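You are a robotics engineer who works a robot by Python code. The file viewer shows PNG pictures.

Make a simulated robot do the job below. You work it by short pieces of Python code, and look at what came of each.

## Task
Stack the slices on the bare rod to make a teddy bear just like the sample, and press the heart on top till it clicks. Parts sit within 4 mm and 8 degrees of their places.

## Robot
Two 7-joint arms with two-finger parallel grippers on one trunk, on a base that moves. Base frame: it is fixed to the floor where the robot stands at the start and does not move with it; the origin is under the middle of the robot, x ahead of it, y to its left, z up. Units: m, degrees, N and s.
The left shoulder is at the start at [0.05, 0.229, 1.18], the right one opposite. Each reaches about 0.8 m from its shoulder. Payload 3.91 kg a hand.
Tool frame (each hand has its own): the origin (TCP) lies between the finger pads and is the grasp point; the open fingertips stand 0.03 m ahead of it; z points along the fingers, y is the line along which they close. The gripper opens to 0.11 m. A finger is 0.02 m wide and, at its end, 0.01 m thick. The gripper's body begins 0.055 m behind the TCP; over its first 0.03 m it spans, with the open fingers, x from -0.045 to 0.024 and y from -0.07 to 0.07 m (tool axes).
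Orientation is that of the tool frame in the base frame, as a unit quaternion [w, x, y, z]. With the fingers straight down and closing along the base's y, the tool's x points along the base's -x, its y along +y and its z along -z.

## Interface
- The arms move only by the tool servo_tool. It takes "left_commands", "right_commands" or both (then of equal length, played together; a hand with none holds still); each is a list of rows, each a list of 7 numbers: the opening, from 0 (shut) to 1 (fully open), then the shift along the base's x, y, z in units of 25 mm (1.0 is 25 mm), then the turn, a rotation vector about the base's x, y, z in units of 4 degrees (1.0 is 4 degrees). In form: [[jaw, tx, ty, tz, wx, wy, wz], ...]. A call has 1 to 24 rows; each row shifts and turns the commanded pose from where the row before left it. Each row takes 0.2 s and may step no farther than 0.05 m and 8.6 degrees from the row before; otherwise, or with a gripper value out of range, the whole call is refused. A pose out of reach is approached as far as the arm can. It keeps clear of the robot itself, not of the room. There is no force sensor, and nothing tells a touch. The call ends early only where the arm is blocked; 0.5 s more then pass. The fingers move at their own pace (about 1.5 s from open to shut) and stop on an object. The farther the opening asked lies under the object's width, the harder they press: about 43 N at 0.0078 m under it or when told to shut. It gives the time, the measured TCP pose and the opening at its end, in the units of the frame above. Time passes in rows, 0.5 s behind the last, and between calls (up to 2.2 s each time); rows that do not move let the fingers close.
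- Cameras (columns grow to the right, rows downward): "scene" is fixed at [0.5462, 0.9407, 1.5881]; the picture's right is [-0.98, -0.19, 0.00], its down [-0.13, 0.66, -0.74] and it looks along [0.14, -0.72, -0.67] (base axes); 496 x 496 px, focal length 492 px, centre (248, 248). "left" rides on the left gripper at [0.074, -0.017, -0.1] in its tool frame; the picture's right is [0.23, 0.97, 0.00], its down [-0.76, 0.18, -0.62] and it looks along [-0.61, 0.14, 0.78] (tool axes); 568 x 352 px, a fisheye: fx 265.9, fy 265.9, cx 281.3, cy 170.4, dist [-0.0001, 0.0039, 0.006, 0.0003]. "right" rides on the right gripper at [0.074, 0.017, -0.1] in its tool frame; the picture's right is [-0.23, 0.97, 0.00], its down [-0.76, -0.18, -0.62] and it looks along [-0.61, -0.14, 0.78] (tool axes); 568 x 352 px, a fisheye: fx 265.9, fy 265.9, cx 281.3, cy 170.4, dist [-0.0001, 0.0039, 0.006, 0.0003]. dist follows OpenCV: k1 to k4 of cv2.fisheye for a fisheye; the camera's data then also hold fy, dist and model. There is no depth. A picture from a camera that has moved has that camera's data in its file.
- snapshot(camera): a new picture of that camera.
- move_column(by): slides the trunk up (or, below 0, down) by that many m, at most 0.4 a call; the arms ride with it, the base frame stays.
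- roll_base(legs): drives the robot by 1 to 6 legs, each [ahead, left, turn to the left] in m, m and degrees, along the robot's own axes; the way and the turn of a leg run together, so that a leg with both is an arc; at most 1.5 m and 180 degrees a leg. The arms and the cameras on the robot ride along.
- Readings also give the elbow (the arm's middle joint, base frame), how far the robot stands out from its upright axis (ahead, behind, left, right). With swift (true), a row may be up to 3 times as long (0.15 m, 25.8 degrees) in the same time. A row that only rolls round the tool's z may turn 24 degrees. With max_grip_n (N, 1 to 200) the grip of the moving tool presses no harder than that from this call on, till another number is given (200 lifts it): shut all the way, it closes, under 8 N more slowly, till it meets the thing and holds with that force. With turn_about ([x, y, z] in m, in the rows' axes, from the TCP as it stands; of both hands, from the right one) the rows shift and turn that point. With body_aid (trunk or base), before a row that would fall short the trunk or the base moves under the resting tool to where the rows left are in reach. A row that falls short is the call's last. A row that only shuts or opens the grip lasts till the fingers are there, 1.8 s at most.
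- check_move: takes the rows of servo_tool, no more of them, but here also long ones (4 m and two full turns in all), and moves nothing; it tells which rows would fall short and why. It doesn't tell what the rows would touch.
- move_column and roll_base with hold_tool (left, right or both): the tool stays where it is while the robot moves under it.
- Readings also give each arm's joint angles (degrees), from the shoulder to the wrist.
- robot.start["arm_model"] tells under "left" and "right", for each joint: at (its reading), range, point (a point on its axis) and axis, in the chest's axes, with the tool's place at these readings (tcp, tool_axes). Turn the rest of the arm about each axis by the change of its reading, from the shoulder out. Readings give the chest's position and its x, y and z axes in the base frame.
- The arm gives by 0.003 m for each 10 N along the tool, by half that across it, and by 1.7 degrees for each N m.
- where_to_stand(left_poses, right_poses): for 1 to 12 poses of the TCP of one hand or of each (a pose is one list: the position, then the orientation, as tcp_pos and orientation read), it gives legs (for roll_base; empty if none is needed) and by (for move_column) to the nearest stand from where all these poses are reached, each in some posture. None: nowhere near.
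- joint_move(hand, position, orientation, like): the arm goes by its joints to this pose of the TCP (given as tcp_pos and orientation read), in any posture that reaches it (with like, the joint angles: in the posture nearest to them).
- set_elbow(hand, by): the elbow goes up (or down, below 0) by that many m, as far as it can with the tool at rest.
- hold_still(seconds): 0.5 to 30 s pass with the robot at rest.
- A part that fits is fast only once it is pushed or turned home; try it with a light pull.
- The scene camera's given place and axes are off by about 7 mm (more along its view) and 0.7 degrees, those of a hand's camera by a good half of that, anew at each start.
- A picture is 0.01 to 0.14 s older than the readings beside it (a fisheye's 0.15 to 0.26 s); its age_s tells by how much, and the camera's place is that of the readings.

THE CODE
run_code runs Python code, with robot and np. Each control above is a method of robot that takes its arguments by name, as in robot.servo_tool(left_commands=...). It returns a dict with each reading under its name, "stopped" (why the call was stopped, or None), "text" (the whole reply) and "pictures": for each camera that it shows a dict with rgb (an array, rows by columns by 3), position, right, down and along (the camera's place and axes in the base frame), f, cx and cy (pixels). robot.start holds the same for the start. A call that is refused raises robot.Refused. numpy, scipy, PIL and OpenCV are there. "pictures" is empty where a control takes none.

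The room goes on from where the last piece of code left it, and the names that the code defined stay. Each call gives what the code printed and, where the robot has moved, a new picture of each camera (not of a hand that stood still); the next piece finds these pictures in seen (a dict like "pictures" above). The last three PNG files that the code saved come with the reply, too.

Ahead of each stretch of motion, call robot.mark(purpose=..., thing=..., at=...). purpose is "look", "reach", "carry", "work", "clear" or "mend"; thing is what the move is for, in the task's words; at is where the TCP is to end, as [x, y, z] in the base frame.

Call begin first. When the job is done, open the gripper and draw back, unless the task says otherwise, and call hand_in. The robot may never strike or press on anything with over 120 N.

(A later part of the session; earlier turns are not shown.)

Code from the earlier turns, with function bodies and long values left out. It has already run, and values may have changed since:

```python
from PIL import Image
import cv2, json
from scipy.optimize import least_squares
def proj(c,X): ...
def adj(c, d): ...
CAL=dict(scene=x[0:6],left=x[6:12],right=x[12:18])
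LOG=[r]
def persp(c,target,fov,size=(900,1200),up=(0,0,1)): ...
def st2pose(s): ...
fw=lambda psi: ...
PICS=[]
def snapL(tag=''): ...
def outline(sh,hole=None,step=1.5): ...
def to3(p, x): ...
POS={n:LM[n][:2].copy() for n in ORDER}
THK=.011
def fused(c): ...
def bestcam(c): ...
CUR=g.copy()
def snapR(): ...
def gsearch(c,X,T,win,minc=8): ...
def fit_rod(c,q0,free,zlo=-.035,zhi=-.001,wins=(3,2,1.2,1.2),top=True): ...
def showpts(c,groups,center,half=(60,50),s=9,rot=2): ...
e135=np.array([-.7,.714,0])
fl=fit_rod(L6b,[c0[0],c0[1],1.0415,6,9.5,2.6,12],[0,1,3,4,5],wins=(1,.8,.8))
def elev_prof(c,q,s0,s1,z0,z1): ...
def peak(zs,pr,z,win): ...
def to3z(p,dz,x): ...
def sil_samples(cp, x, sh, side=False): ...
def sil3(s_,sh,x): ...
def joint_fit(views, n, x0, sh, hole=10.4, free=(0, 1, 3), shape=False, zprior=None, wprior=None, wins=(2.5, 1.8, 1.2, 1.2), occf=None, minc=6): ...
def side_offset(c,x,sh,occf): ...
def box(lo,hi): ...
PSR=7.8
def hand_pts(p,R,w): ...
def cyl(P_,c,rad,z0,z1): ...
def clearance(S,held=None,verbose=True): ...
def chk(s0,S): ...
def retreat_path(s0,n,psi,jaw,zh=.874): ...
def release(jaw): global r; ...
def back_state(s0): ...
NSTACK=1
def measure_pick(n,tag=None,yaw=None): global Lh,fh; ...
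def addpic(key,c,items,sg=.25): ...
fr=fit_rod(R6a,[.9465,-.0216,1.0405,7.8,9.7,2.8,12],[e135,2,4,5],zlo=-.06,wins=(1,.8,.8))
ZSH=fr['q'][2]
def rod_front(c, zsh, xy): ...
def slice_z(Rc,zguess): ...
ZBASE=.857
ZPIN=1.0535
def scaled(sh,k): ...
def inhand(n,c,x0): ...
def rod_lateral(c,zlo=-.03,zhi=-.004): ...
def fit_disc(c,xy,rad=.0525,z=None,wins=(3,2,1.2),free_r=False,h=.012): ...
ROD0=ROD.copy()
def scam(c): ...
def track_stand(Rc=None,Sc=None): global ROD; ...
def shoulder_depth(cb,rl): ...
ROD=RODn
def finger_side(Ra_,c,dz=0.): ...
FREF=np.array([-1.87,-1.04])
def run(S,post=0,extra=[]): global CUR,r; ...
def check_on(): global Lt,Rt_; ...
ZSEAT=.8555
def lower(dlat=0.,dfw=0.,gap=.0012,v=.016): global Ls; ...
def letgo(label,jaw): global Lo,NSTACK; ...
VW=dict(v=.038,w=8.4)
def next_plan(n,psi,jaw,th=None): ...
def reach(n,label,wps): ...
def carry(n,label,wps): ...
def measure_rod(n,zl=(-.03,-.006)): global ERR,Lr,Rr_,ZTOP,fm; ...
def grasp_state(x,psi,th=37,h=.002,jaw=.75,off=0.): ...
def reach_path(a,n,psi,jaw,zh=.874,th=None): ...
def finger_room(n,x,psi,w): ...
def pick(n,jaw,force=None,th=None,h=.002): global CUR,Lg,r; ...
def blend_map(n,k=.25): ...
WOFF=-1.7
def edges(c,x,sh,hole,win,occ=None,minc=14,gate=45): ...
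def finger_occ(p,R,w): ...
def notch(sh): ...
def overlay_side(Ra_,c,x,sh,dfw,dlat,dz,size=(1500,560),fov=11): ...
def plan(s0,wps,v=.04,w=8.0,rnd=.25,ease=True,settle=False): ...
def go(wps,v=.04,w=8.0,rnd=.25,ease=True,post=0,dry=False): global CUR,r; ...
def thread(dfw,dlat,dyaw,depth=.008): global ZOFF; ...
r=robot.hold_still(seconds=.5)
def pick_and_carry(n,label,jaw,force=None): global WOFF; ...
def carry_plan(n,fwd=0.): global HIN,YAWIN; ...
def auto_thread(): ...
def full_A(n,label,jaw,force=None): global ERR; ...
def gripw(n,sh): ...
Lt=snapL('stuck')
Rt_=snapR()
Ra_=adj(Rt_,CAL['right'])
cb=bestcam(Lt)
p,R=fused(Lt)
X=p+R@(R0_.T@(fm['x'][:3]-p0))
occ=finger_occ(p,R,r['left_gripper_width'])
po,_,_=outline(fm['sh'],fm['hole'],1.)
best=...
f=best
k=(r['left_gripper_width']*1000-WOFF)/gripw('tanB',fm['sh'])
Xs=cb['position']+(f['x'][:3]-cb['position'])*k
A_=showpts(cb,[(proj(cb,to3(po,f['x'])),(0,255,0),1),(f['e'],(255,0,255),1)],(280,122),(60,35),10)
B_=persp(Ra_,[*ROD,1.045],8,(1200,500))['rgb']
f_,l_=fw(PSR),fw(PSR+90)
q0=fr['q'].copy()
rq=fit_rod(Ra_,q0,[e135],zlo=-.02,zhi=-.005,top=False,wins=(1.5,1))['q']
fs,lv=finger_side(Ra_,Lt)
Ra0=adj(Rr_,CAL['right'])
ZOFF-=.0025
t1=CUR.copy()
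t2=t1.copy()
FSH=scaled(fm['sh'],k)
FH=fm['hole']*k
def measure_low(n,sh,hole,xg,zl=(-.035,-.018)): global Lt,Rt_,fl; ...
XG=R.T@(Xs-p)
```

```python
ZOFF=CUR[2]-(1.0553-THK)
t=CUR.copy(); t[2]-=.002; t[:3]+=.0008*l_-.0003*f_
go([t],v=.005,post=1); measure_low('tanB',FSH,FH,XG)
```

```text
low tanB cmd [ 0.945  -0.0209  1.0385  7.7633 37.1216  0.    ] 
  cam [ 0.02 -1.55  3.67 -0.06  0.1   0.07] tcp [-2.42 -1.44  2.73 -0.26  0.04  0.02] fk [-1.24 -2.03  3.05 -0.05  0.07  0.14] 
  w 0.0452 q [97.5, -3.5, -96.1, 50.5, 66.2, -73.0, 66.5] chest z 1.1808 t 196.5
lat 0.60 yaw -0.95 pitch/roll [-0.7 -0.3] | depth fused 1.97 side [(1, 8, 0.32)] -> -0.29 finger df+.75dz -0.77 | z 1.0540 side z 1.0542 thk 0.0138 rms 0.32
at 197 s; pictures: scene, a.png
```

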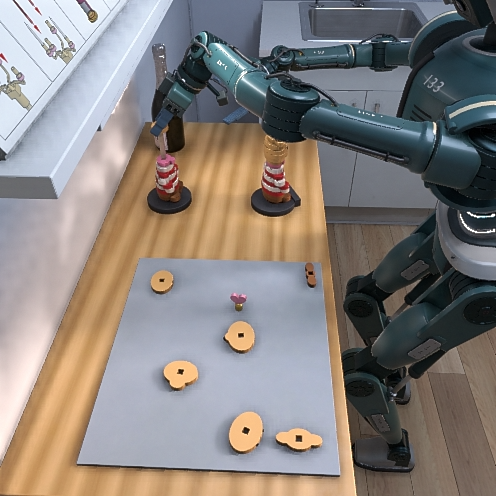

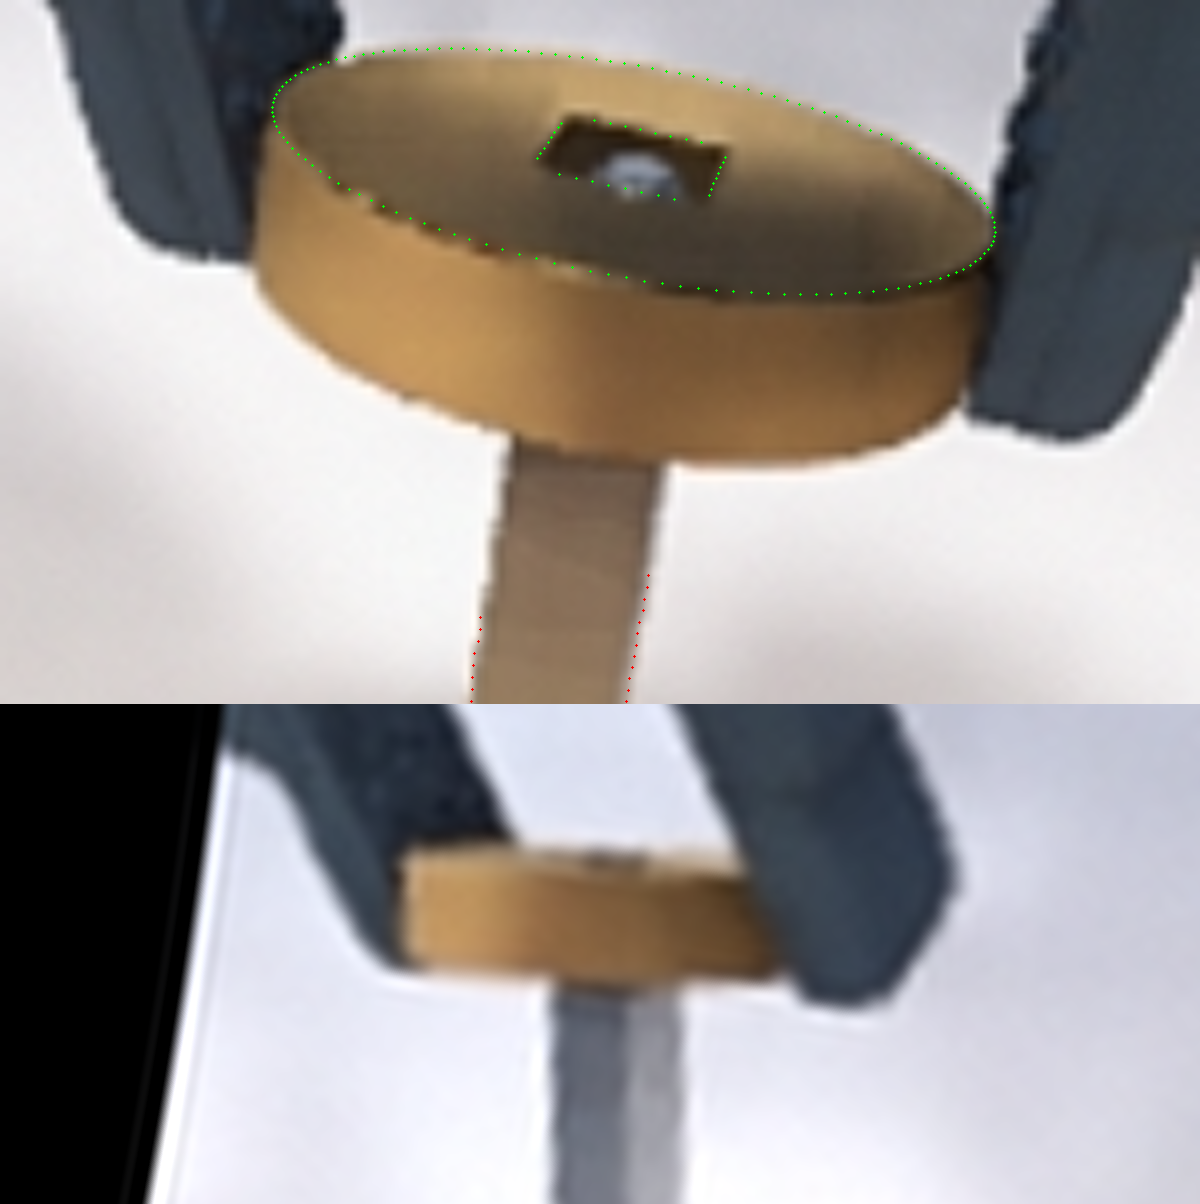

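```python
ZOFF=CUR[2]-(1.0540-THK)
t1=CUR.copy(); t1[2]-=.0005; t1[:3]+=-.0005*l_+.0002*f_; t1[3]+=.2; t2=t1.copy(); t2[2]-=.0055
run(np.vstack([plan(CUR,[t1],v=.005,ease=False),plan(t1,[t2],v=.003,ease=False,settle=True)])); measure_low('tanB',FSH,FH,XG,zl=(-.045,-.028))
```

```text
low tanB cmd [ 0.9453 -0.0213  1.0325  7.9633 37.1216  0.    ] 
  cam [-0.44 -1.55  3.69 -0.27  0.08 -0.06] tcp [-1.69 -0.47  2.13 -0.46  0.04  0.02] fk [-1.52 -0.37  2.76 -0.19  0.12  0.09] 
  w 0.0452 q [97.6, -3.5, -97.8, 50.7, 67.1, -71.9, 67.3] chest z 1.1807 t 197.4
lat 0.49 yaw -1.21 pitch/roll [-0.4 -0.1] | depth fused 2.26 side [(1, 8, 0.36)] -> -0.35 finger df+.75dz 0.39 | z 1.0477 side z 1.0476 thk 0.0114 rms 0.36
at 197 s; pictures: scene, left, a.png
```

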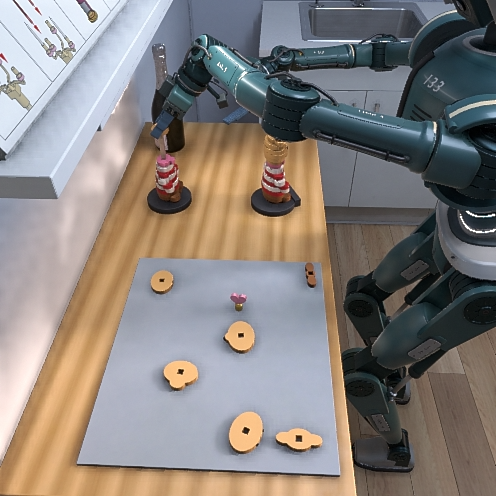

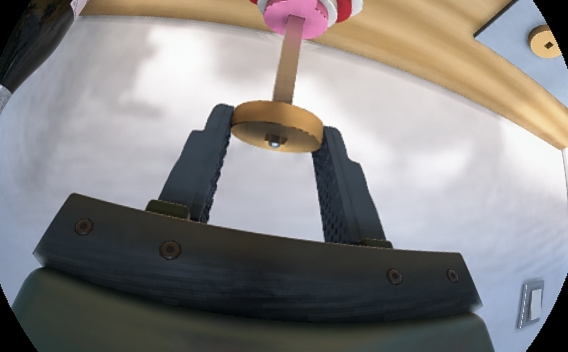

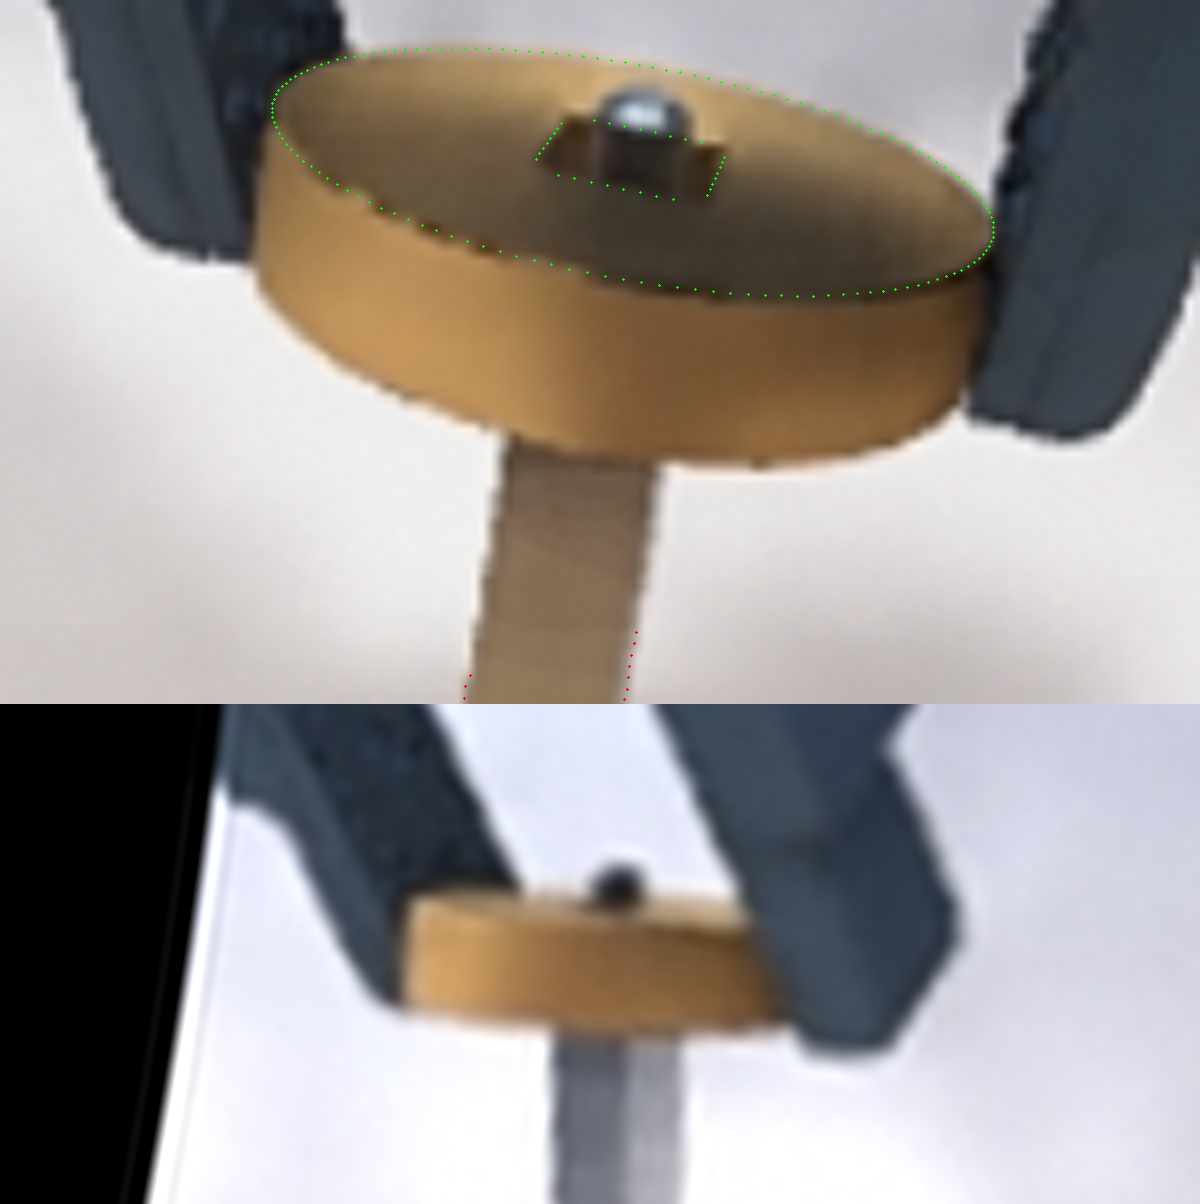

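```python
robot.mark(purpose='carry',thing='eleventh slice down the rod',at=[float(v) for v in st2pose(np.r_[CUR[:2],ZSEAT+THK*NSTACK+ZOFF,CUR[3:]])[0]])
ZOFF=CUR[2]-(1.0477-THK); Lr=Lt; fm=fl
lower(-.0002,.0005,gap=.001,v=.013); letgo('eleventh slice',.58)
wps,ok=next_plan('muzzle',-89.4,.7); print(ok, POS['muzzle'],wps)
```

```text
seat cmd [ 0.9458 -0.0215  0.9623  7.9633 37.1216  0.    ] 
  cam [-0.13 -1.12  2.07 -0.21  0.18  0.17] tcp [-1.61 -2.18  2.23 -0.42  0.05  0.13] fk [-1.33 -0.71  2.34 -0.2   0.16  0.12] 
  w 0.0452 q [90.5, -4.0, -100.0, 50.0, 61.6, -67.1, 70.8] chest z 1.1807 t 199.3
released cmd [ 0.9458 -0.0215  0.9623  7.9633 37.1216  0.58  ] 
  cam [ 1.51 -0.97  0.35 -0.27  0.17  0.16] tcp [-1.11 -2.88  1.53 -0.42  0.05  0.13] fk [-0.8  -0.6   0.44 -0.22  0.05  0.18] 
  w 0.064 q [90.3, -4.1, -100.0, 49.7, 61.6, -67.0, 70.6] chest z 1.1806 t 199.8
settled by mm [-3.6154 -0.7455  1.7171] px [0.236  0.6075] yaw 189.5
18 rows; clearance {'sample': (0.042, 1), 'rod': (0.015, 1), 'shelf': (0.113, 3), 'rhand': (0.086, 0), 'heart': (0.088, 12)} 
  q end [  74.   58.  -90.   38.  130.  -89. -115.] q range [  74.   -2.  -99.   38.   62.  -90. -115.] [ 97.  68. -89.  98. 130. -49.  74.]
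check: every row is in reach
True [0.7621 0.4755] [array([ 0.917 , -0.0174,  1.0073,  7.9633, 37.1216,  0.58  ]), array([  0.887 ,   0.0926,   1.02  , -11.5094,  37.1216,   0.64  ]), array([  0.7621,   0.477 ,   0.925 , -89.4   ,  37.    ,   0.7   ]), array([  0.7621,   0.477 ,   0.874 , -89.4   ,  37.    ,   0.7   ])]
at 200 s; pictures: scene, left, b.png
```

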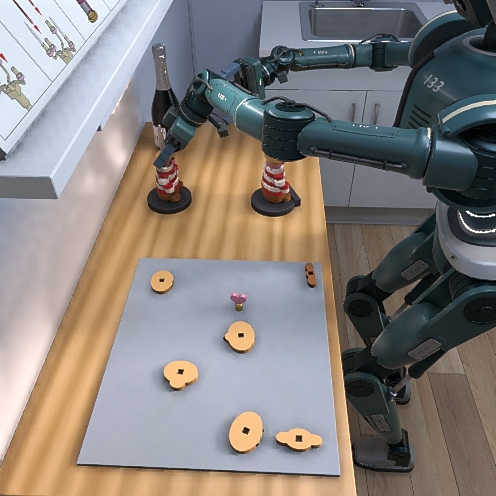

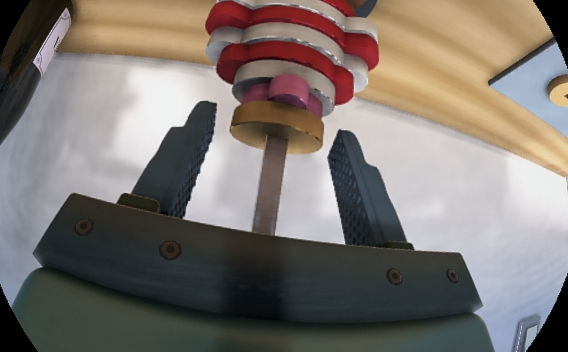

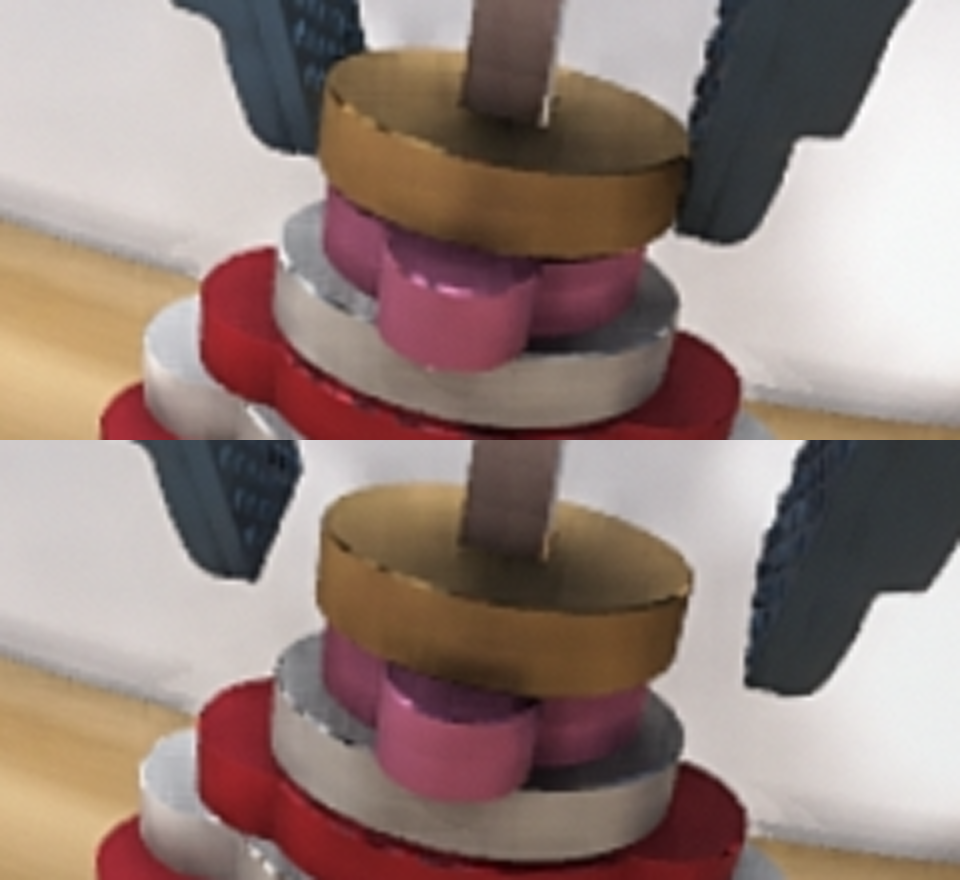

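```python
g=wps[-1].copy(); g[2]=.846; g[:2]+=[.003,.003]
S=plan(CUR,wps+[g],**VW); clearance(S); t=chk(CUR,S)
if 'every row is in reach' in t: reach('muzzle','twelfth slice (muzzle)',wps)
```

```text
19 rows; clearance {'sample': (0.042, 1), 'rod': (0.016, 1), 'shelf': (0.113, 3), 'rhand': (0.086, 0), 'heart': (0.088, 12)} 
  q end [  71.   53.  -90.   30.  131.  -90. -119.] q range [  71.   -2.  -99.   30.   62.  -91. -119.] [ 97.  68. -89.  98. 131. -49.  74.]
check: every row is in reach
stand moved mm: side [-1.0165 -1.6168] 116 scene [-2.2809 -1.3942] 144 ROD [ 0.9453 -0.0226]
hover muzzle cmd [  0.7621   0.477    0.874  -89.4     37.       0.7   ] 
  cam [-1.41 -3.03  1.66 -0.09 -0.09  0.04] tcp [-1.52 -3.33  1.99 -0.24 -0.08  0.05] fk [ 0.12 -3.13  2.42 -0.06 -0.11  0.22] 
  w 0.0766 q [72.1, 58.4, -86.3, 39.8, 127.7, -89.0, -113.7] chest z 1.185 t 204.1
muzzle x [ 0.7627  0.4737  0.8588 90.0257] vs map mm [ 0.6294 -1.7911] shape [22.8205 29.8055 20.2145  0.     11.2404 13.0852] hole 10.37 rms 0.32 235
at 204 s; pictures: scene, left, a.png
```

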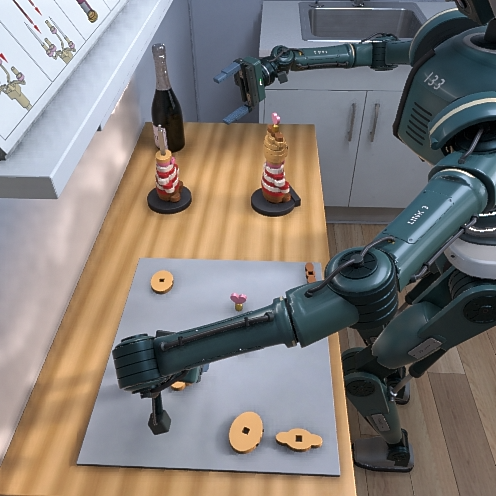

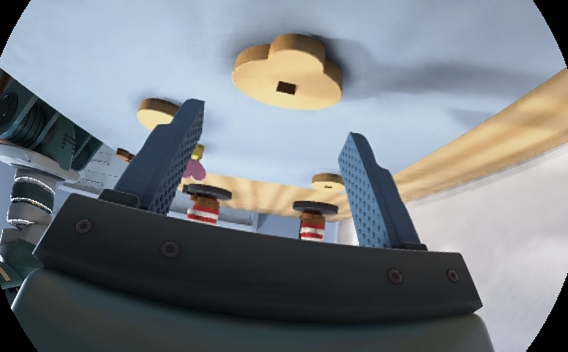

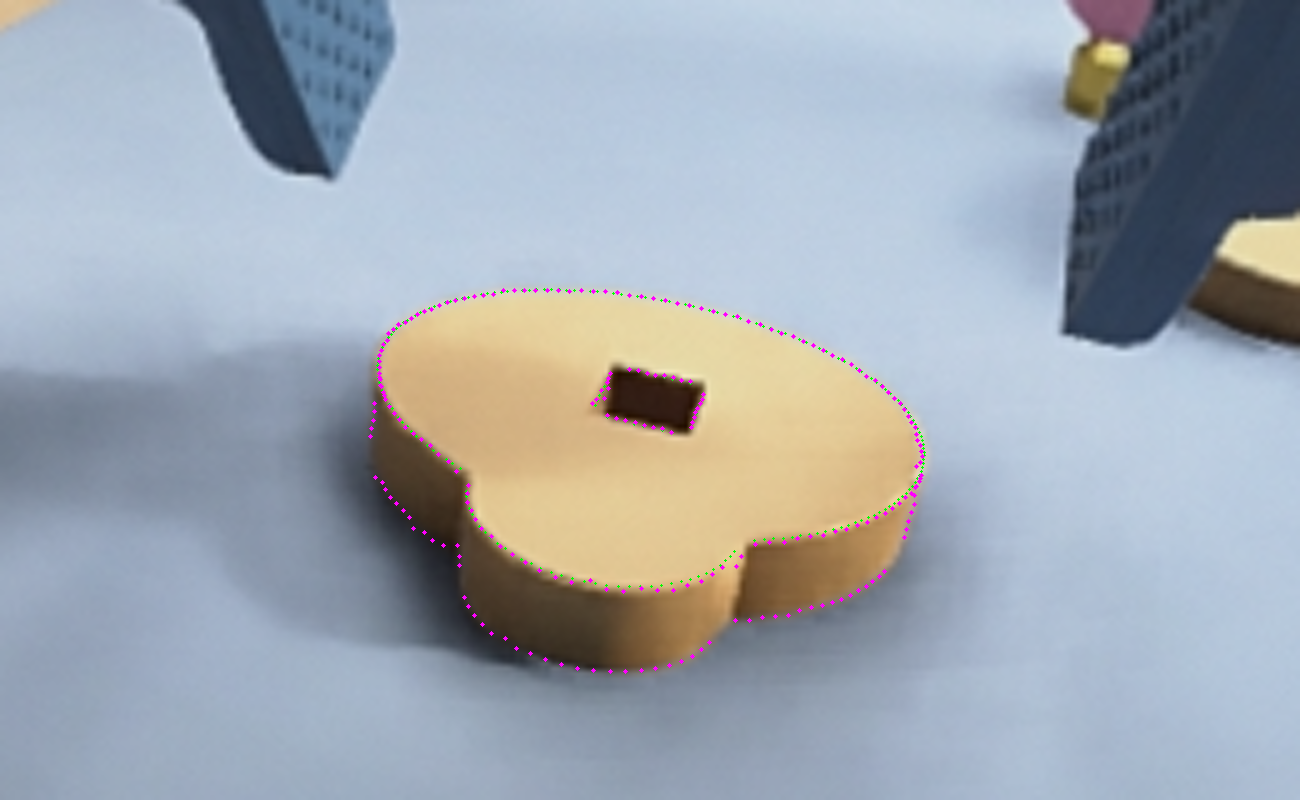

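```python
track_stand()
def carry(n,label,wps):
    global CUR,r
    robot.mark(purpose='carry',thing=label+' onto the rod',at=[float(v) for v in st2pose(np.r_[wps[-1][:2],ZBASE+THK*NSTACK+.003,wps[-1][3:]])[0]])
    e=wps[-1].copy(); e[2]-=.001; u=e.copy(); u[2]+=.009
    S=np.vstack([plan(CUR,list(wps[:-1])+[u],**VW),plan(u,[e],v=.005,ease=False,settle=True)])
    if len(S)>24: h=len(S)//2; run(S[:h]); run(S[h:])
    else: run(S)
    measure_rod(n)
def measure_low(n,sh,hole,xg,zl=(-.035,-.018),yaw=None):
    global Lt,Rt_,fl,E2
    Lt=snapL('low '+n); Rt_=snapR(); Ra_=adj(Rt_,CAL['right']); cb=bestcam(Lt); p,R=fused(Lt); occ=finger_occ(p,R,r['left_gripper_width']); f_,l_=fw(PSR),fw(PSR+90); O=np.r_[ROD,0]
    best=None
    for dz in(0,.0012,.0025):
        f=joint_fit([(cb,'top')],'',[*(p+R@xg+[0,0,dz]),PSR+180,0,0],sh,hole,occf=occ,free=(0,1,2,3,4,5),wins=(2,1.5,1.2))
        if best is None or f['rms']<best['rms']-.03: best=f
    fl=f=best; X=f['x'][:3]; rl,side,er=rod_lateral(cb,*zl); lat=((X-O)@l_-rl)
    q0=fr['q'].copy(); q0[:2]+=ROD-ROD0; rq=fit_rod(Ra_,q0,[e135],zlo=-.026,zhi=-.014,top=False,wins=(1.5,1))['q']
    fs,lv=finger_side(Ra_,Lt); zt,thk=slice_z(Ra_,X[2]-.001)
    so,_=side_offset(Ra_,np.r_[rq[:2]+lat*l_[:2],zt,f['x'][3],0,0],sh,lambda cp,X:((X-O)@e135<0))
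    dl=(fs-FREF).mean()-(rq-q0)[:3]@lv*1e3-(.15-rl*1e3)*(lv@l_); ds=(so[0][2]-.15)/(lv@f_) if so and so[0][1]>3 else np.nan
    E2=dict(lat=lat,side=ds/1e3,z=zt,yaw=f['x'][3]-180-PSR,slip=np.linalg.norm(f['uv']-proj(cb,p+R@xg)),pr=np.abs(f['x'][4:]).max(),rms=f['rms'])
    print('LOW lat %.2f yaw %.2f pitch/roll'%(lat*1e3,E2['yaw']),np.round(f['x'][4:],1),'| depth fused %.2f'%((X-O)@f_*1e3),'side %.2f'%ds,'finger df+.75dz %.2f'%(dl/(lv@f_)),'| z %.4f side z %.4f thk %.4f'%(X[2],zt,thk),'rms %.2f slip px %.2f'%(f['rms'],E2['slip']))
    po,_,_=outline(sh,hole,1.)
    A_=showpts(cb,[(proj(cb,to3(po,f['x'])),(0,255,0),1),(er,(255,0,0),1)],(280,110),(100,58),6); B_=persp(Ra_,[*ROD,1.045],11,(1200,460))['rgb']; Image.fromarray(np.vstack([A_,B_])).save('a.png')
def thread1(n,dfw,dlat,dyaw):
    global ZOFF,FSH,FH,XG
    ZOFF=CUR[2]-(ZTOP-THK); p,R=fused(Lr); cb=bestcam(Lr); k=(Lr['read']['left_gripper_width']*1000-WOFF)/gripw(n,fm['sh'])
    FSH=scaled(fm['sh'],k); FH=fm['hole']*k; XG=R.T@(cb['position']+(fm['x'][:3]-cb['position'])*k-p)
    t1=CUR.copy(); t1[:3]-=dfw*fw(PSR)+dlat*fw(PSR+90); t1[3]-=dyaw; t1[2]=min(CUR[2]-.004,ZPIN+.003+ZOFF)
    t2=t1.copy(); t2[2]=ZSH+.0065+ZOFF
    run(np.vstack([plan(CUR,[t1],v=.005,ease=False),plan(t1,[t2],v=.005,ease=False,settle=True)])); measure_low(n,FSH,FH,XG,zl=(-.035,-.016))
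def thread2(dfw,dlat,depth=.005):
    t1=CUR.copy(); t1[:3]-=dfw*fw(PSR)+dlat*fw(PSR+90); t1[2]-=.0035; t2=t1.copy(); t2[2]=ZSH-depth+ZOFF
    run(np.vstack([plan(CUR,[t1],v=.004,ease=False),plan(t1,[t2],v=.004,ease=False,settle=True)])); check_on()
def auto_thread(n):
    import shutil
    if ERR['res']<2.6 and abs(ERR['fw'])<.0037 and abs(ERR['lat'])<.0035 and abs(ERR['yaw'])<2.5 and ERR['pr']<2:
        thread1(n,ERR['fw']*.92,ERR['lat'],ERR['yaw']*.7 if abs(ERR['yaw'])>.8 else 0.)
        if abs(E2['lat'])<.0012 and abs(E2['side'])<.0013 and E2['slip']<.6 and E2['pr']<2:
            shutil.copy('a.png','c.png'); thread2(.5*E2['side'],.8*E2['lat'])
        else: print('WAITING OVER THE SHOULDER')
    else: print('NOT THREADED')
def full_A(n,label,jaw,force=None):
    global ERR
    ERR=None; pick_and_carry(n,label,jaw,force)
    if ERR is not None: auto_thread(n)
ERR=None; pick_and_carry('muzzle','twelfth slice (muzzle)',.7,14)
```

```text
stand moved mm: side [-1.0246 -1.6218] 116 scene [-2.2775 -1.3878] 146 ROD [ 0.9452 -0.0226]
room {'muzzle': 8.7}
grip muzzle cmd [  0.7636   0.4788   0.8483 -89.8627  37.0953   0.    ] 
  cam [-0.84 -1.97  3.24 -0.09 -0.27  0.08] tcp [-1.62 -4.48  2.13  0.09 -0.25  0.18] fk [ 0.26 -3.72  2.62 -0.11 -0.21  0.19] 
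  w 0.0591 q [69.2, 54.5, -85.5, 33.0, 127.8, -89.2, -118.0] chest z 1.185 t 206.9
grip width 0.0591 fitted 59.610933982097386
in hand: scale 0.9912 hole from apex fwd,left,up mm [3.0213 0.3328 8.1439] yaw 1.05 rms 0.27
18 rows; clearance {'sample': (0.091, 16), 'rod': (0.023, 16), 'shelf': (0.044, 15), 'rhand': (0.101, 17), 'heart': (0.099, 4), 'held-rod': (0.017, 16), 'held-heart': (0.1, 4)} 
  q end [101.  -3. -98.  50.  71. -72.  64.] q range [  71.   -3.  -98.   34.   71.  -91. -117.] [103.  67. -85.  94. 127. -52.  64.]
check: every row is in reach
over rod muzzle cmd [ 0.9441 -0.0225  1.0644  6.5508 36.8509  0.    ] 
  cam [-0.92 -2.74  3.07 -0.08 -0.23  0.11] tcp [-0.82 -2.02  2.89 -0.1  -0.19  0.16] fk [-1.55 -2.08  2.98 -0.21 -0.28  0.15] 
  w 0.0588 q [102.7, -4.4, -101.7, 49.1, 75.3, -71.0, 64.2] chest z 1.1839 t 211.2
OFFSET mm: depth -2.00 lateral -1.79 yaw -0.77 | t,df,dz [-1.04 -0.05  2.14] resid [-0.7 -1.3 -0.6  1.4 -0.1  2.7 -0.3] size only -0.91 pitch,roll [-0.7  0.1]
top z: side 1.0787 size 1.0759 thk 0.0119 rod off track -0.94 rod seen 0.12 side 9.81 rms 0.3 hole 10.7
at 211 s; pictures: scene, left, b.png, a.png
```

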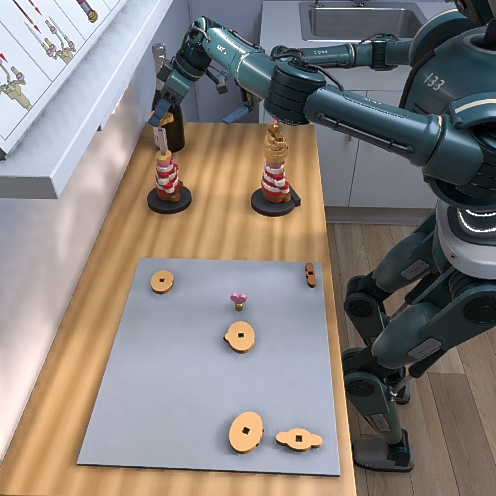

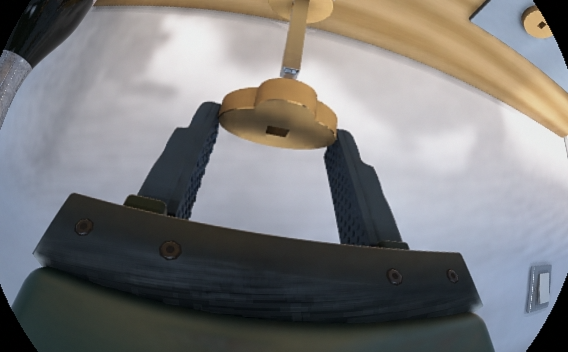

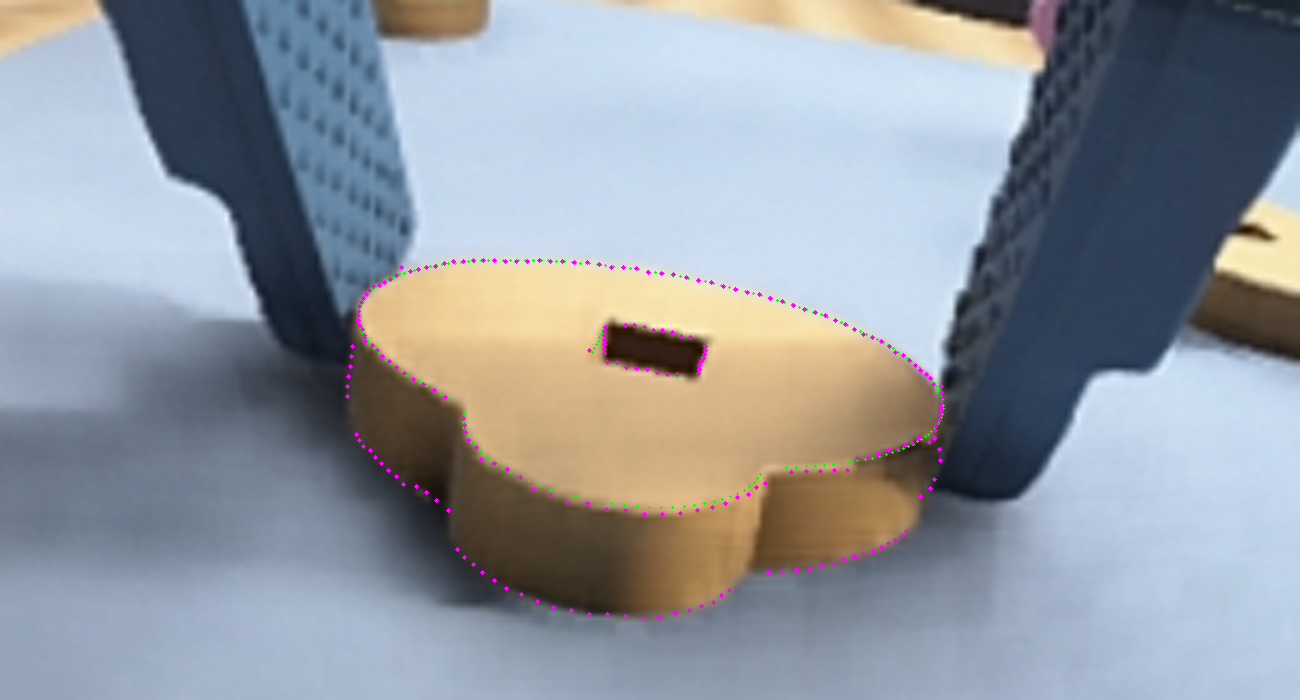

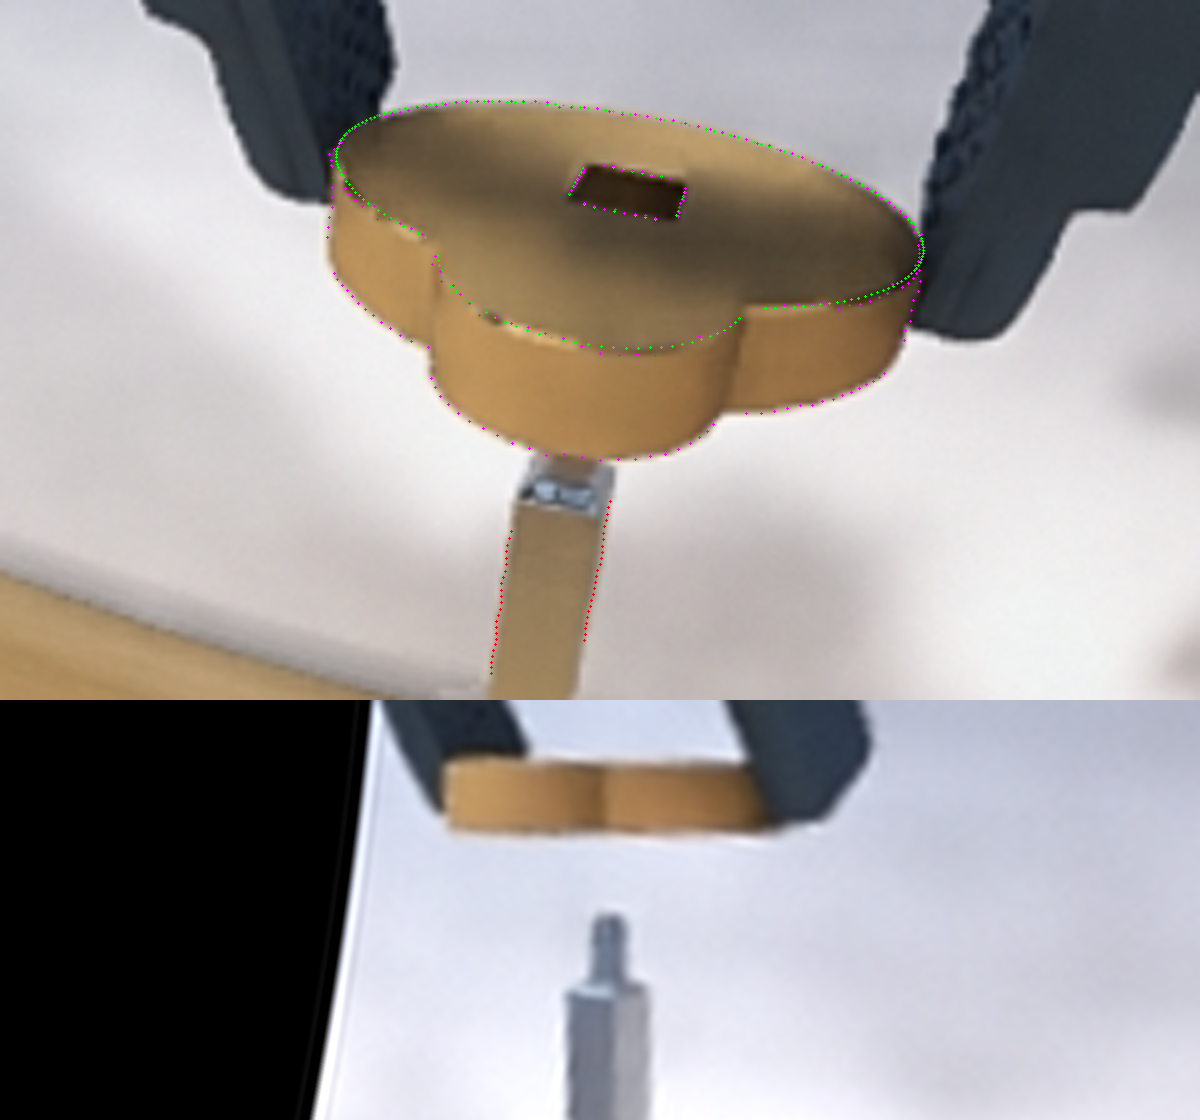

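```python
print(CAL)
Rold=Rt_; Rnew=snapR(); raw=robot.snapshot(camera='right')['pictures']['right']
for c_ in (Rold,Rnew,raw): print(c_['position'],c_['along'],c_['right'])
print([ (l['clock'],l['right_tcp_pos']) for l in LOG[-8:]])
g0=cv2.cvtColor(Rold['rgb'],cv2.COLOR_RGB2GRAY); g1=cv2.cvtColor(Rnew['rgb'],cv2.COLOR_RGB2GRAY)
pts=cv2.goodFeaturesToTrack(g0,150,.01,8); p1,st,er=cv2.calcOpticalFlowPyrLK(g0,g1,pts,None,winSize=(15,15),maxLevel=2)
d=(p1-pts)[:,0]; print(np.round(np.c_[pts[:,0],d][(st[:,0]==1)&(er[:,0]<4)],2)[:60])
Image.fromarray(np.vstack([Rold['rgb'],Rnew['rgb']])).resize((1136,1408)).save('a.png')
```

```text
{'scene': array([ 0.0095, -0.006 ,  0.003 , -0.0001, -0.0044,  0.0005]), 'left': array([-0.0032,  0.0036, -0.0068,  0.0023, -0.0006,  0.0092]), 'right': array([-0.0022,  0.0046, -0.0021, -0.0026, -0.0005,  0.0012])}
[ 0.7112 -0.2515  1.0811] [ 0.9193  0.2563 -0.2986] [0.3002 0.0336 0.9533]
[ 0.7113 -0.2515  1.0811] [ 0.9193  0.2564 -0.2986] [0.3002 0.0337 0.9533]
[ 0.7113 -0.2515  1.0811] [ 0.9193  0.2564 -0.2986] [0.3002 0.0337 0.9533]
[(195.8, [0.8255, -0.2157, 1.0436]), (196.5, [0.8254, -0.2157, 1.0434]), (197.4, [0.8254, -0.2156, 1.0433]), (199.3, [0.8251, -0.2155, 1.0436]), (199.8, [0.8253, -0.2156, 1.0434]), (204.1, [0.8254, -0.2156, 1.0434]), (206.9, [0.8254, -0.2156, 1.0434]), (211.2, [0.8255, -0.2156, 1.0434])]
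[]
at 211 s; pictures: a.png
```

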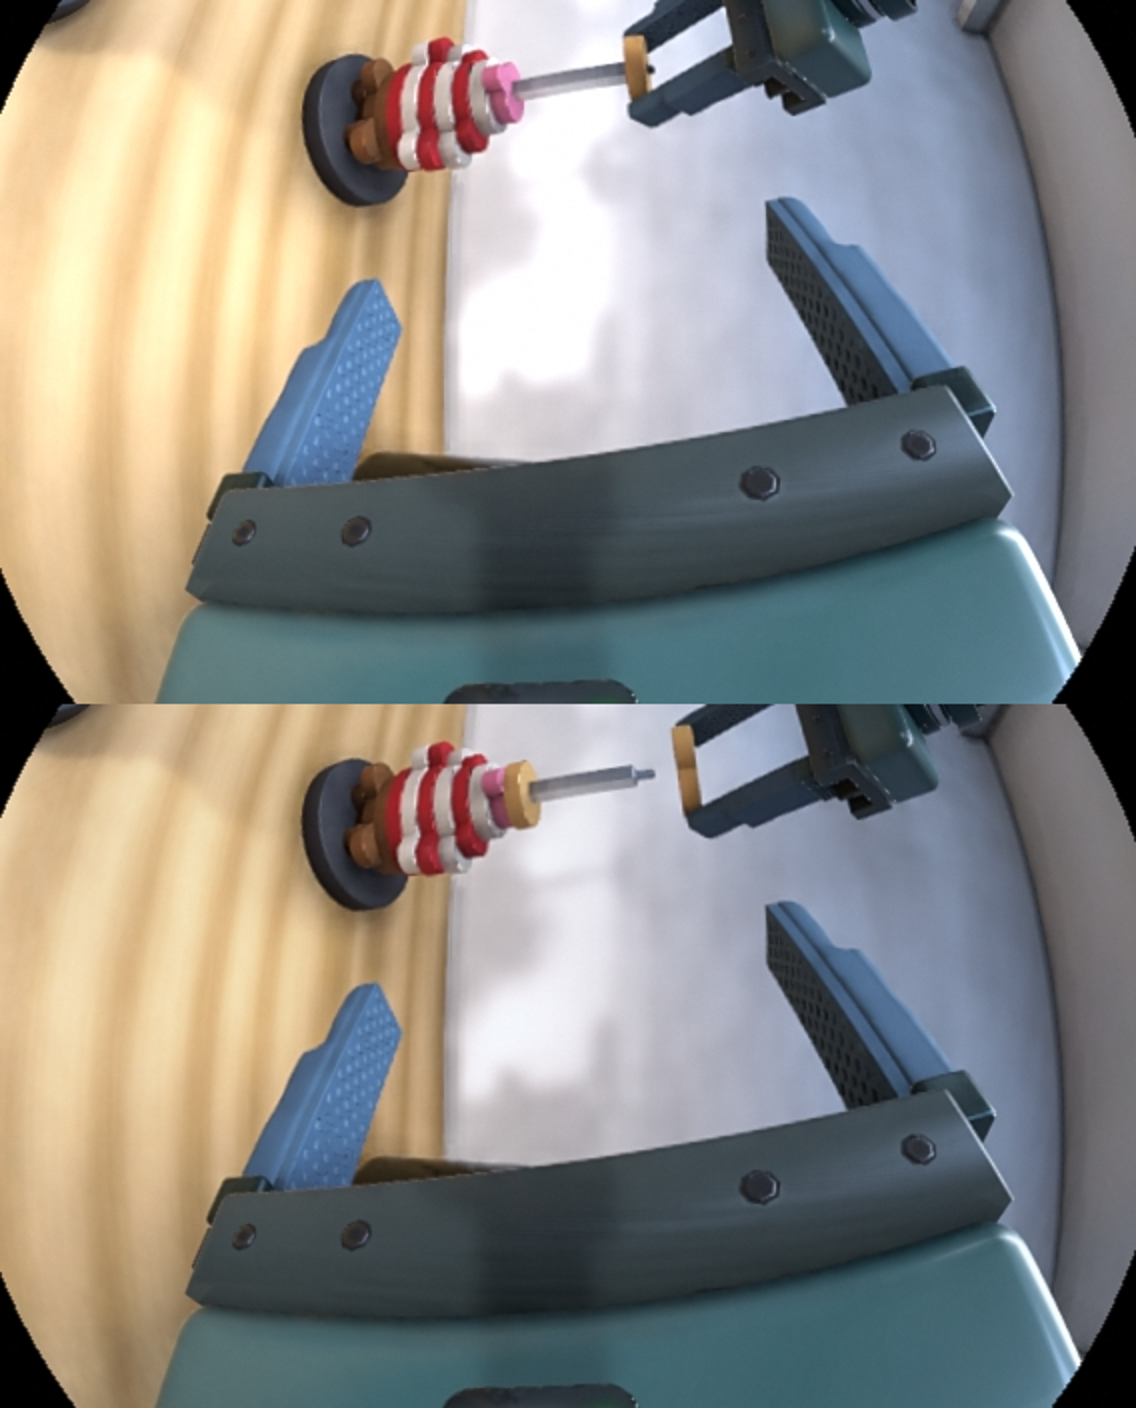

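```python
def shift(a,b,box):
    x0,y0,x1,y1=box
    def hp(i): g=cv2.cvtColor(i,cv2.COLOR_RGB2GRAY).astype(np.float32); g=np.log(g+10); return cv2.GaussianBlur(g,(0,0),.8)-cv2.GaussianBlur(g,(0,0),5)
    A,B=hp(a),hp(b); M=np.zeros(A.shape,np.uint8); M[y0:y1,x0:x1]=255; W=np.eye(2,3,dtype=np.float32)
    cc,W=cv2.findTransformECC(A,B,W,cv2.MOTION_TRANSLATION,(3,100,1e-5),M,1); return np.round(W[:,2],2),round(cc,3)
Rref=[p_ for p_ in PICS if p_['tag']=='over rod pink'][-1]['R']
for nm,b in dict(shelf=(470,0,505,25),sample=(22,0,48,20),stand=(145,25,175,105),bear=(190,18,228,90),rod=(275,28,310,50),pin=(310,28,331,45),wall=(215,100,232,220),finger=(160,135,205,200)).items():
    try: print(nm,shift(Rref['rgb'],Rnew['rgb'],b))
    except Exception as e: print(nm,'fail')
print(Rref['position'],Rnew['position'])
for c_ in (Rref,Rnew): print(fit_rod(adj(c_,CAL['right']),np.r_[ROD,fr['q'][2:]],[e135],zlo=-.04,zhi=-.002,top=False,wins=(2,1.5,1))['q'])
```

```text
shelf (array([0.32, 0.71], dtype=float32), 0.918)
sample (array([-0.23,  0.38], dtype=float32), 0.997)
stand (array([-0.15,  0.37], dtype=float32), 0.997)
bear (array([-0.15,  0.56], dtype=float32), 0.99)
rod (array([2.49, 0.05], dtype=float32), 0.998)
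pin (array([-0.06,  0.43], dtype=float32), 0.983)
wall (array([-0.09, -0.3 ], dtype=float32), 0.995)
finger (array([0.03, 0.03], dtype=float32), 0.996)
[ 0.7105 -0.2505  1.0809] [ 0.7113 -0.2515  1.0811]
[ 0.9451 -0.0224  1.0405  7.8     9.7206  2.7807 12.    ]
[ 0.9462 -0.0236  1.0405  7.8     9.7206  2.7807 12.    ]
at 211 s; pictures: none, as the robot has not moved
```

```python
def snapR():
    c=dict(robot.snapshot(camera='right')['pictures']['right']); s_,cc=shift(Rref['rgb'],c['rgb'],(150,18,228,100))
    for k_ in('position','right','down','along'): c[k_]=np.array(Rref[k_])
    X=np.r_[ROD,.92]; u0=proj(c,X); sol=least_squares(lambda a:proj(adj(c,np.r_[a,0,0,0,0]),X)-u0-s_,np.zeros(2),x_scale=1e-3,diff_step=None).x
    return adj(c,np.r_[sol,0,0,0,0])
track_stand(); measure_rod('muzzle')
```

```text
stand moved mm: side [-2.1984 -1.0892] 119 scene [-2.2502 -1.3755] 144 ROD [ 0.9447 -0.0223]
over rod muzzle cmd [ 0.9441 -0.0225  1.0644  6.5508 36.8509  0.    ] 
  cam [-0.92 -2.74  3.07 -0.08 -0.23  0.11] tcp [-0.82 -2.02  2.89 -0.1  -0.19  0.16] fk [-1.55 -2.08  2.98 -0.21 -0.28  0.15] 
  w 0.0588 q [102.7, -4.4, -101.7, 49.1, 75.3, -71.0, 64.2] chest z 1.1839 t 211.2
OFFSET mm: depth -1.78 lateral -1.73 yaw -0.71 | t,df,dz [-1.19 -0.31  1.89] resid [-0.6 -1.5 -0.4  1.  -0.3  2.4 -0.6] size only -0.29 pitch,roll [-0.6  0.1]
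top z: side 1.0784 size 1.0758 thk 0.0119 rod off track 0.09 rod seen -0.28 side 9.77 rms 0.3 hole 10.7
at 211 s; pictures: a.png
```

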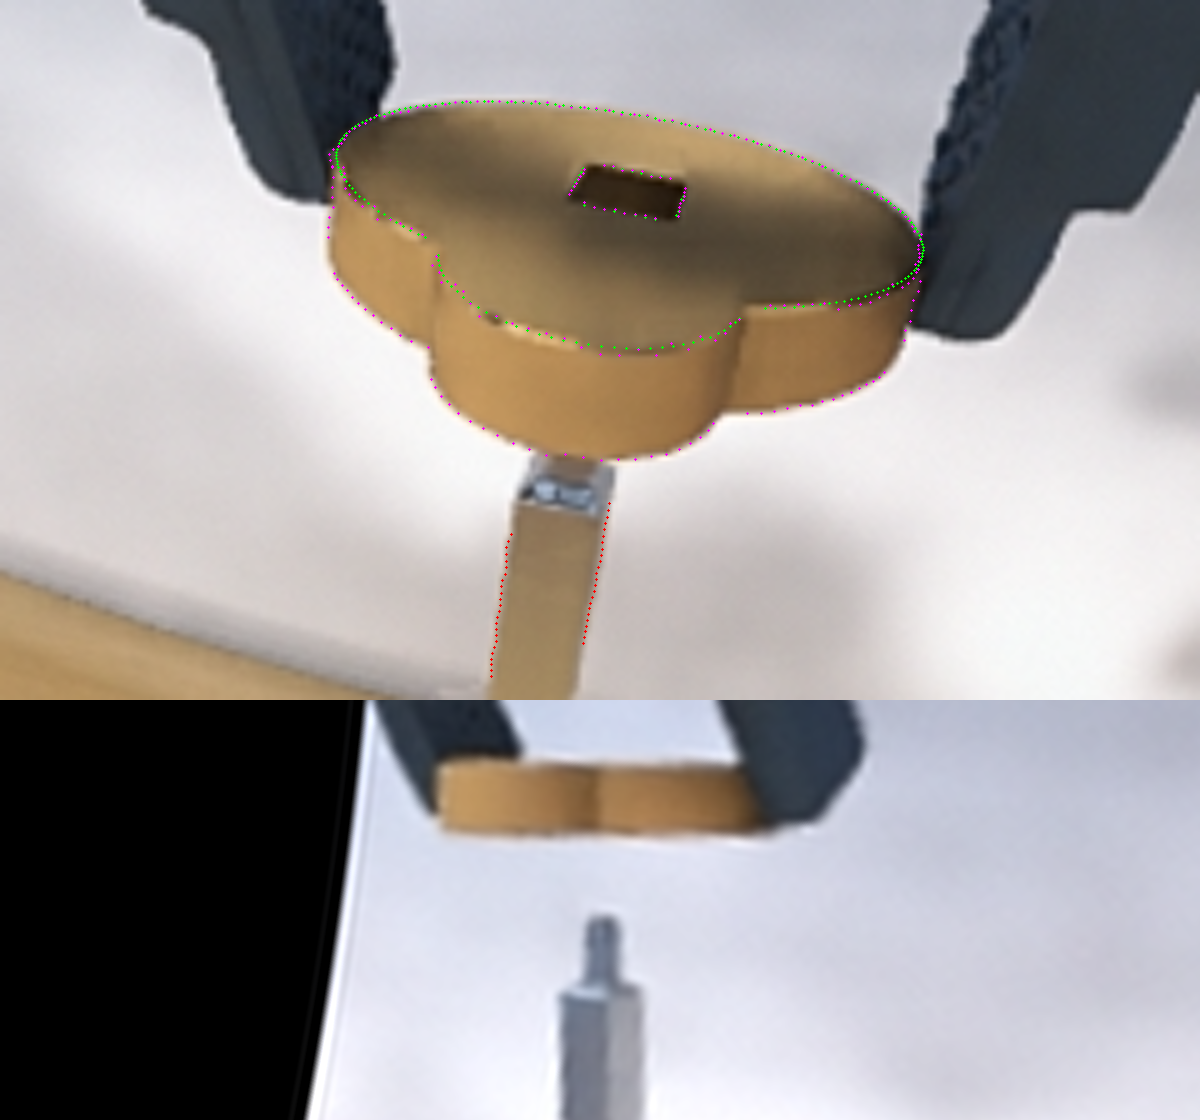

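```python
auto_thread('muzzle')
```

```text
low muzzle cmd [ 0.9455 -0.0206  1.044   6.5508 36.8509  0.    ] 
  cam [ 0.58 -3.29  2.38 -0.2  -0.31  0.07] tcp [-0.9  -2.81  1.88 -0.24 -0.19  0.08] fk [-0.92 -2.24  2.96 -0.18 -0.28  0.04] 
  w 0.0588 q [100.7, -4.0, -102.3, 49.7, 73.7, -69.5, 65.4] chest z 1.1839 t 212.5
LOW lat -0.12 yaw -0.75 pitch/roll [-0.2  0.2] | depth fused 2.10 side 0.76 finger df+.75dz 1.16 | z 1.0549 side z 1.0568 thk 0.0146 rms 0.32 slip px 0.08
on rod cmd [ 0.9451 -0.0205  1.0325  6.5508 36.8509  0.    ] 
  cam [-0.44 -2.1   3.53 -0.2  -0.3   0.18] tcp [-1.71 -2.95  2.28 -0.24 -0.19  0.08] fk [-1.32 -1.6   3.2  -0.08 -0.26  0.08] 
  w 0.0588 q [99.7, -3.7, -102.7, 50.5, 72.7, -68.9, 66.5] chest z 1.1839 t 213.6
slip in hand px [-0.0206 -0.0178] pitch,roll [-0.1  0.2] | hole-rod lateral 0.11 | rod pushed in side view 0.04 rod seen -0.01 finger [0.3715 0.4142]
at 214 s; pictures: scene, left, c.png, a.png
```

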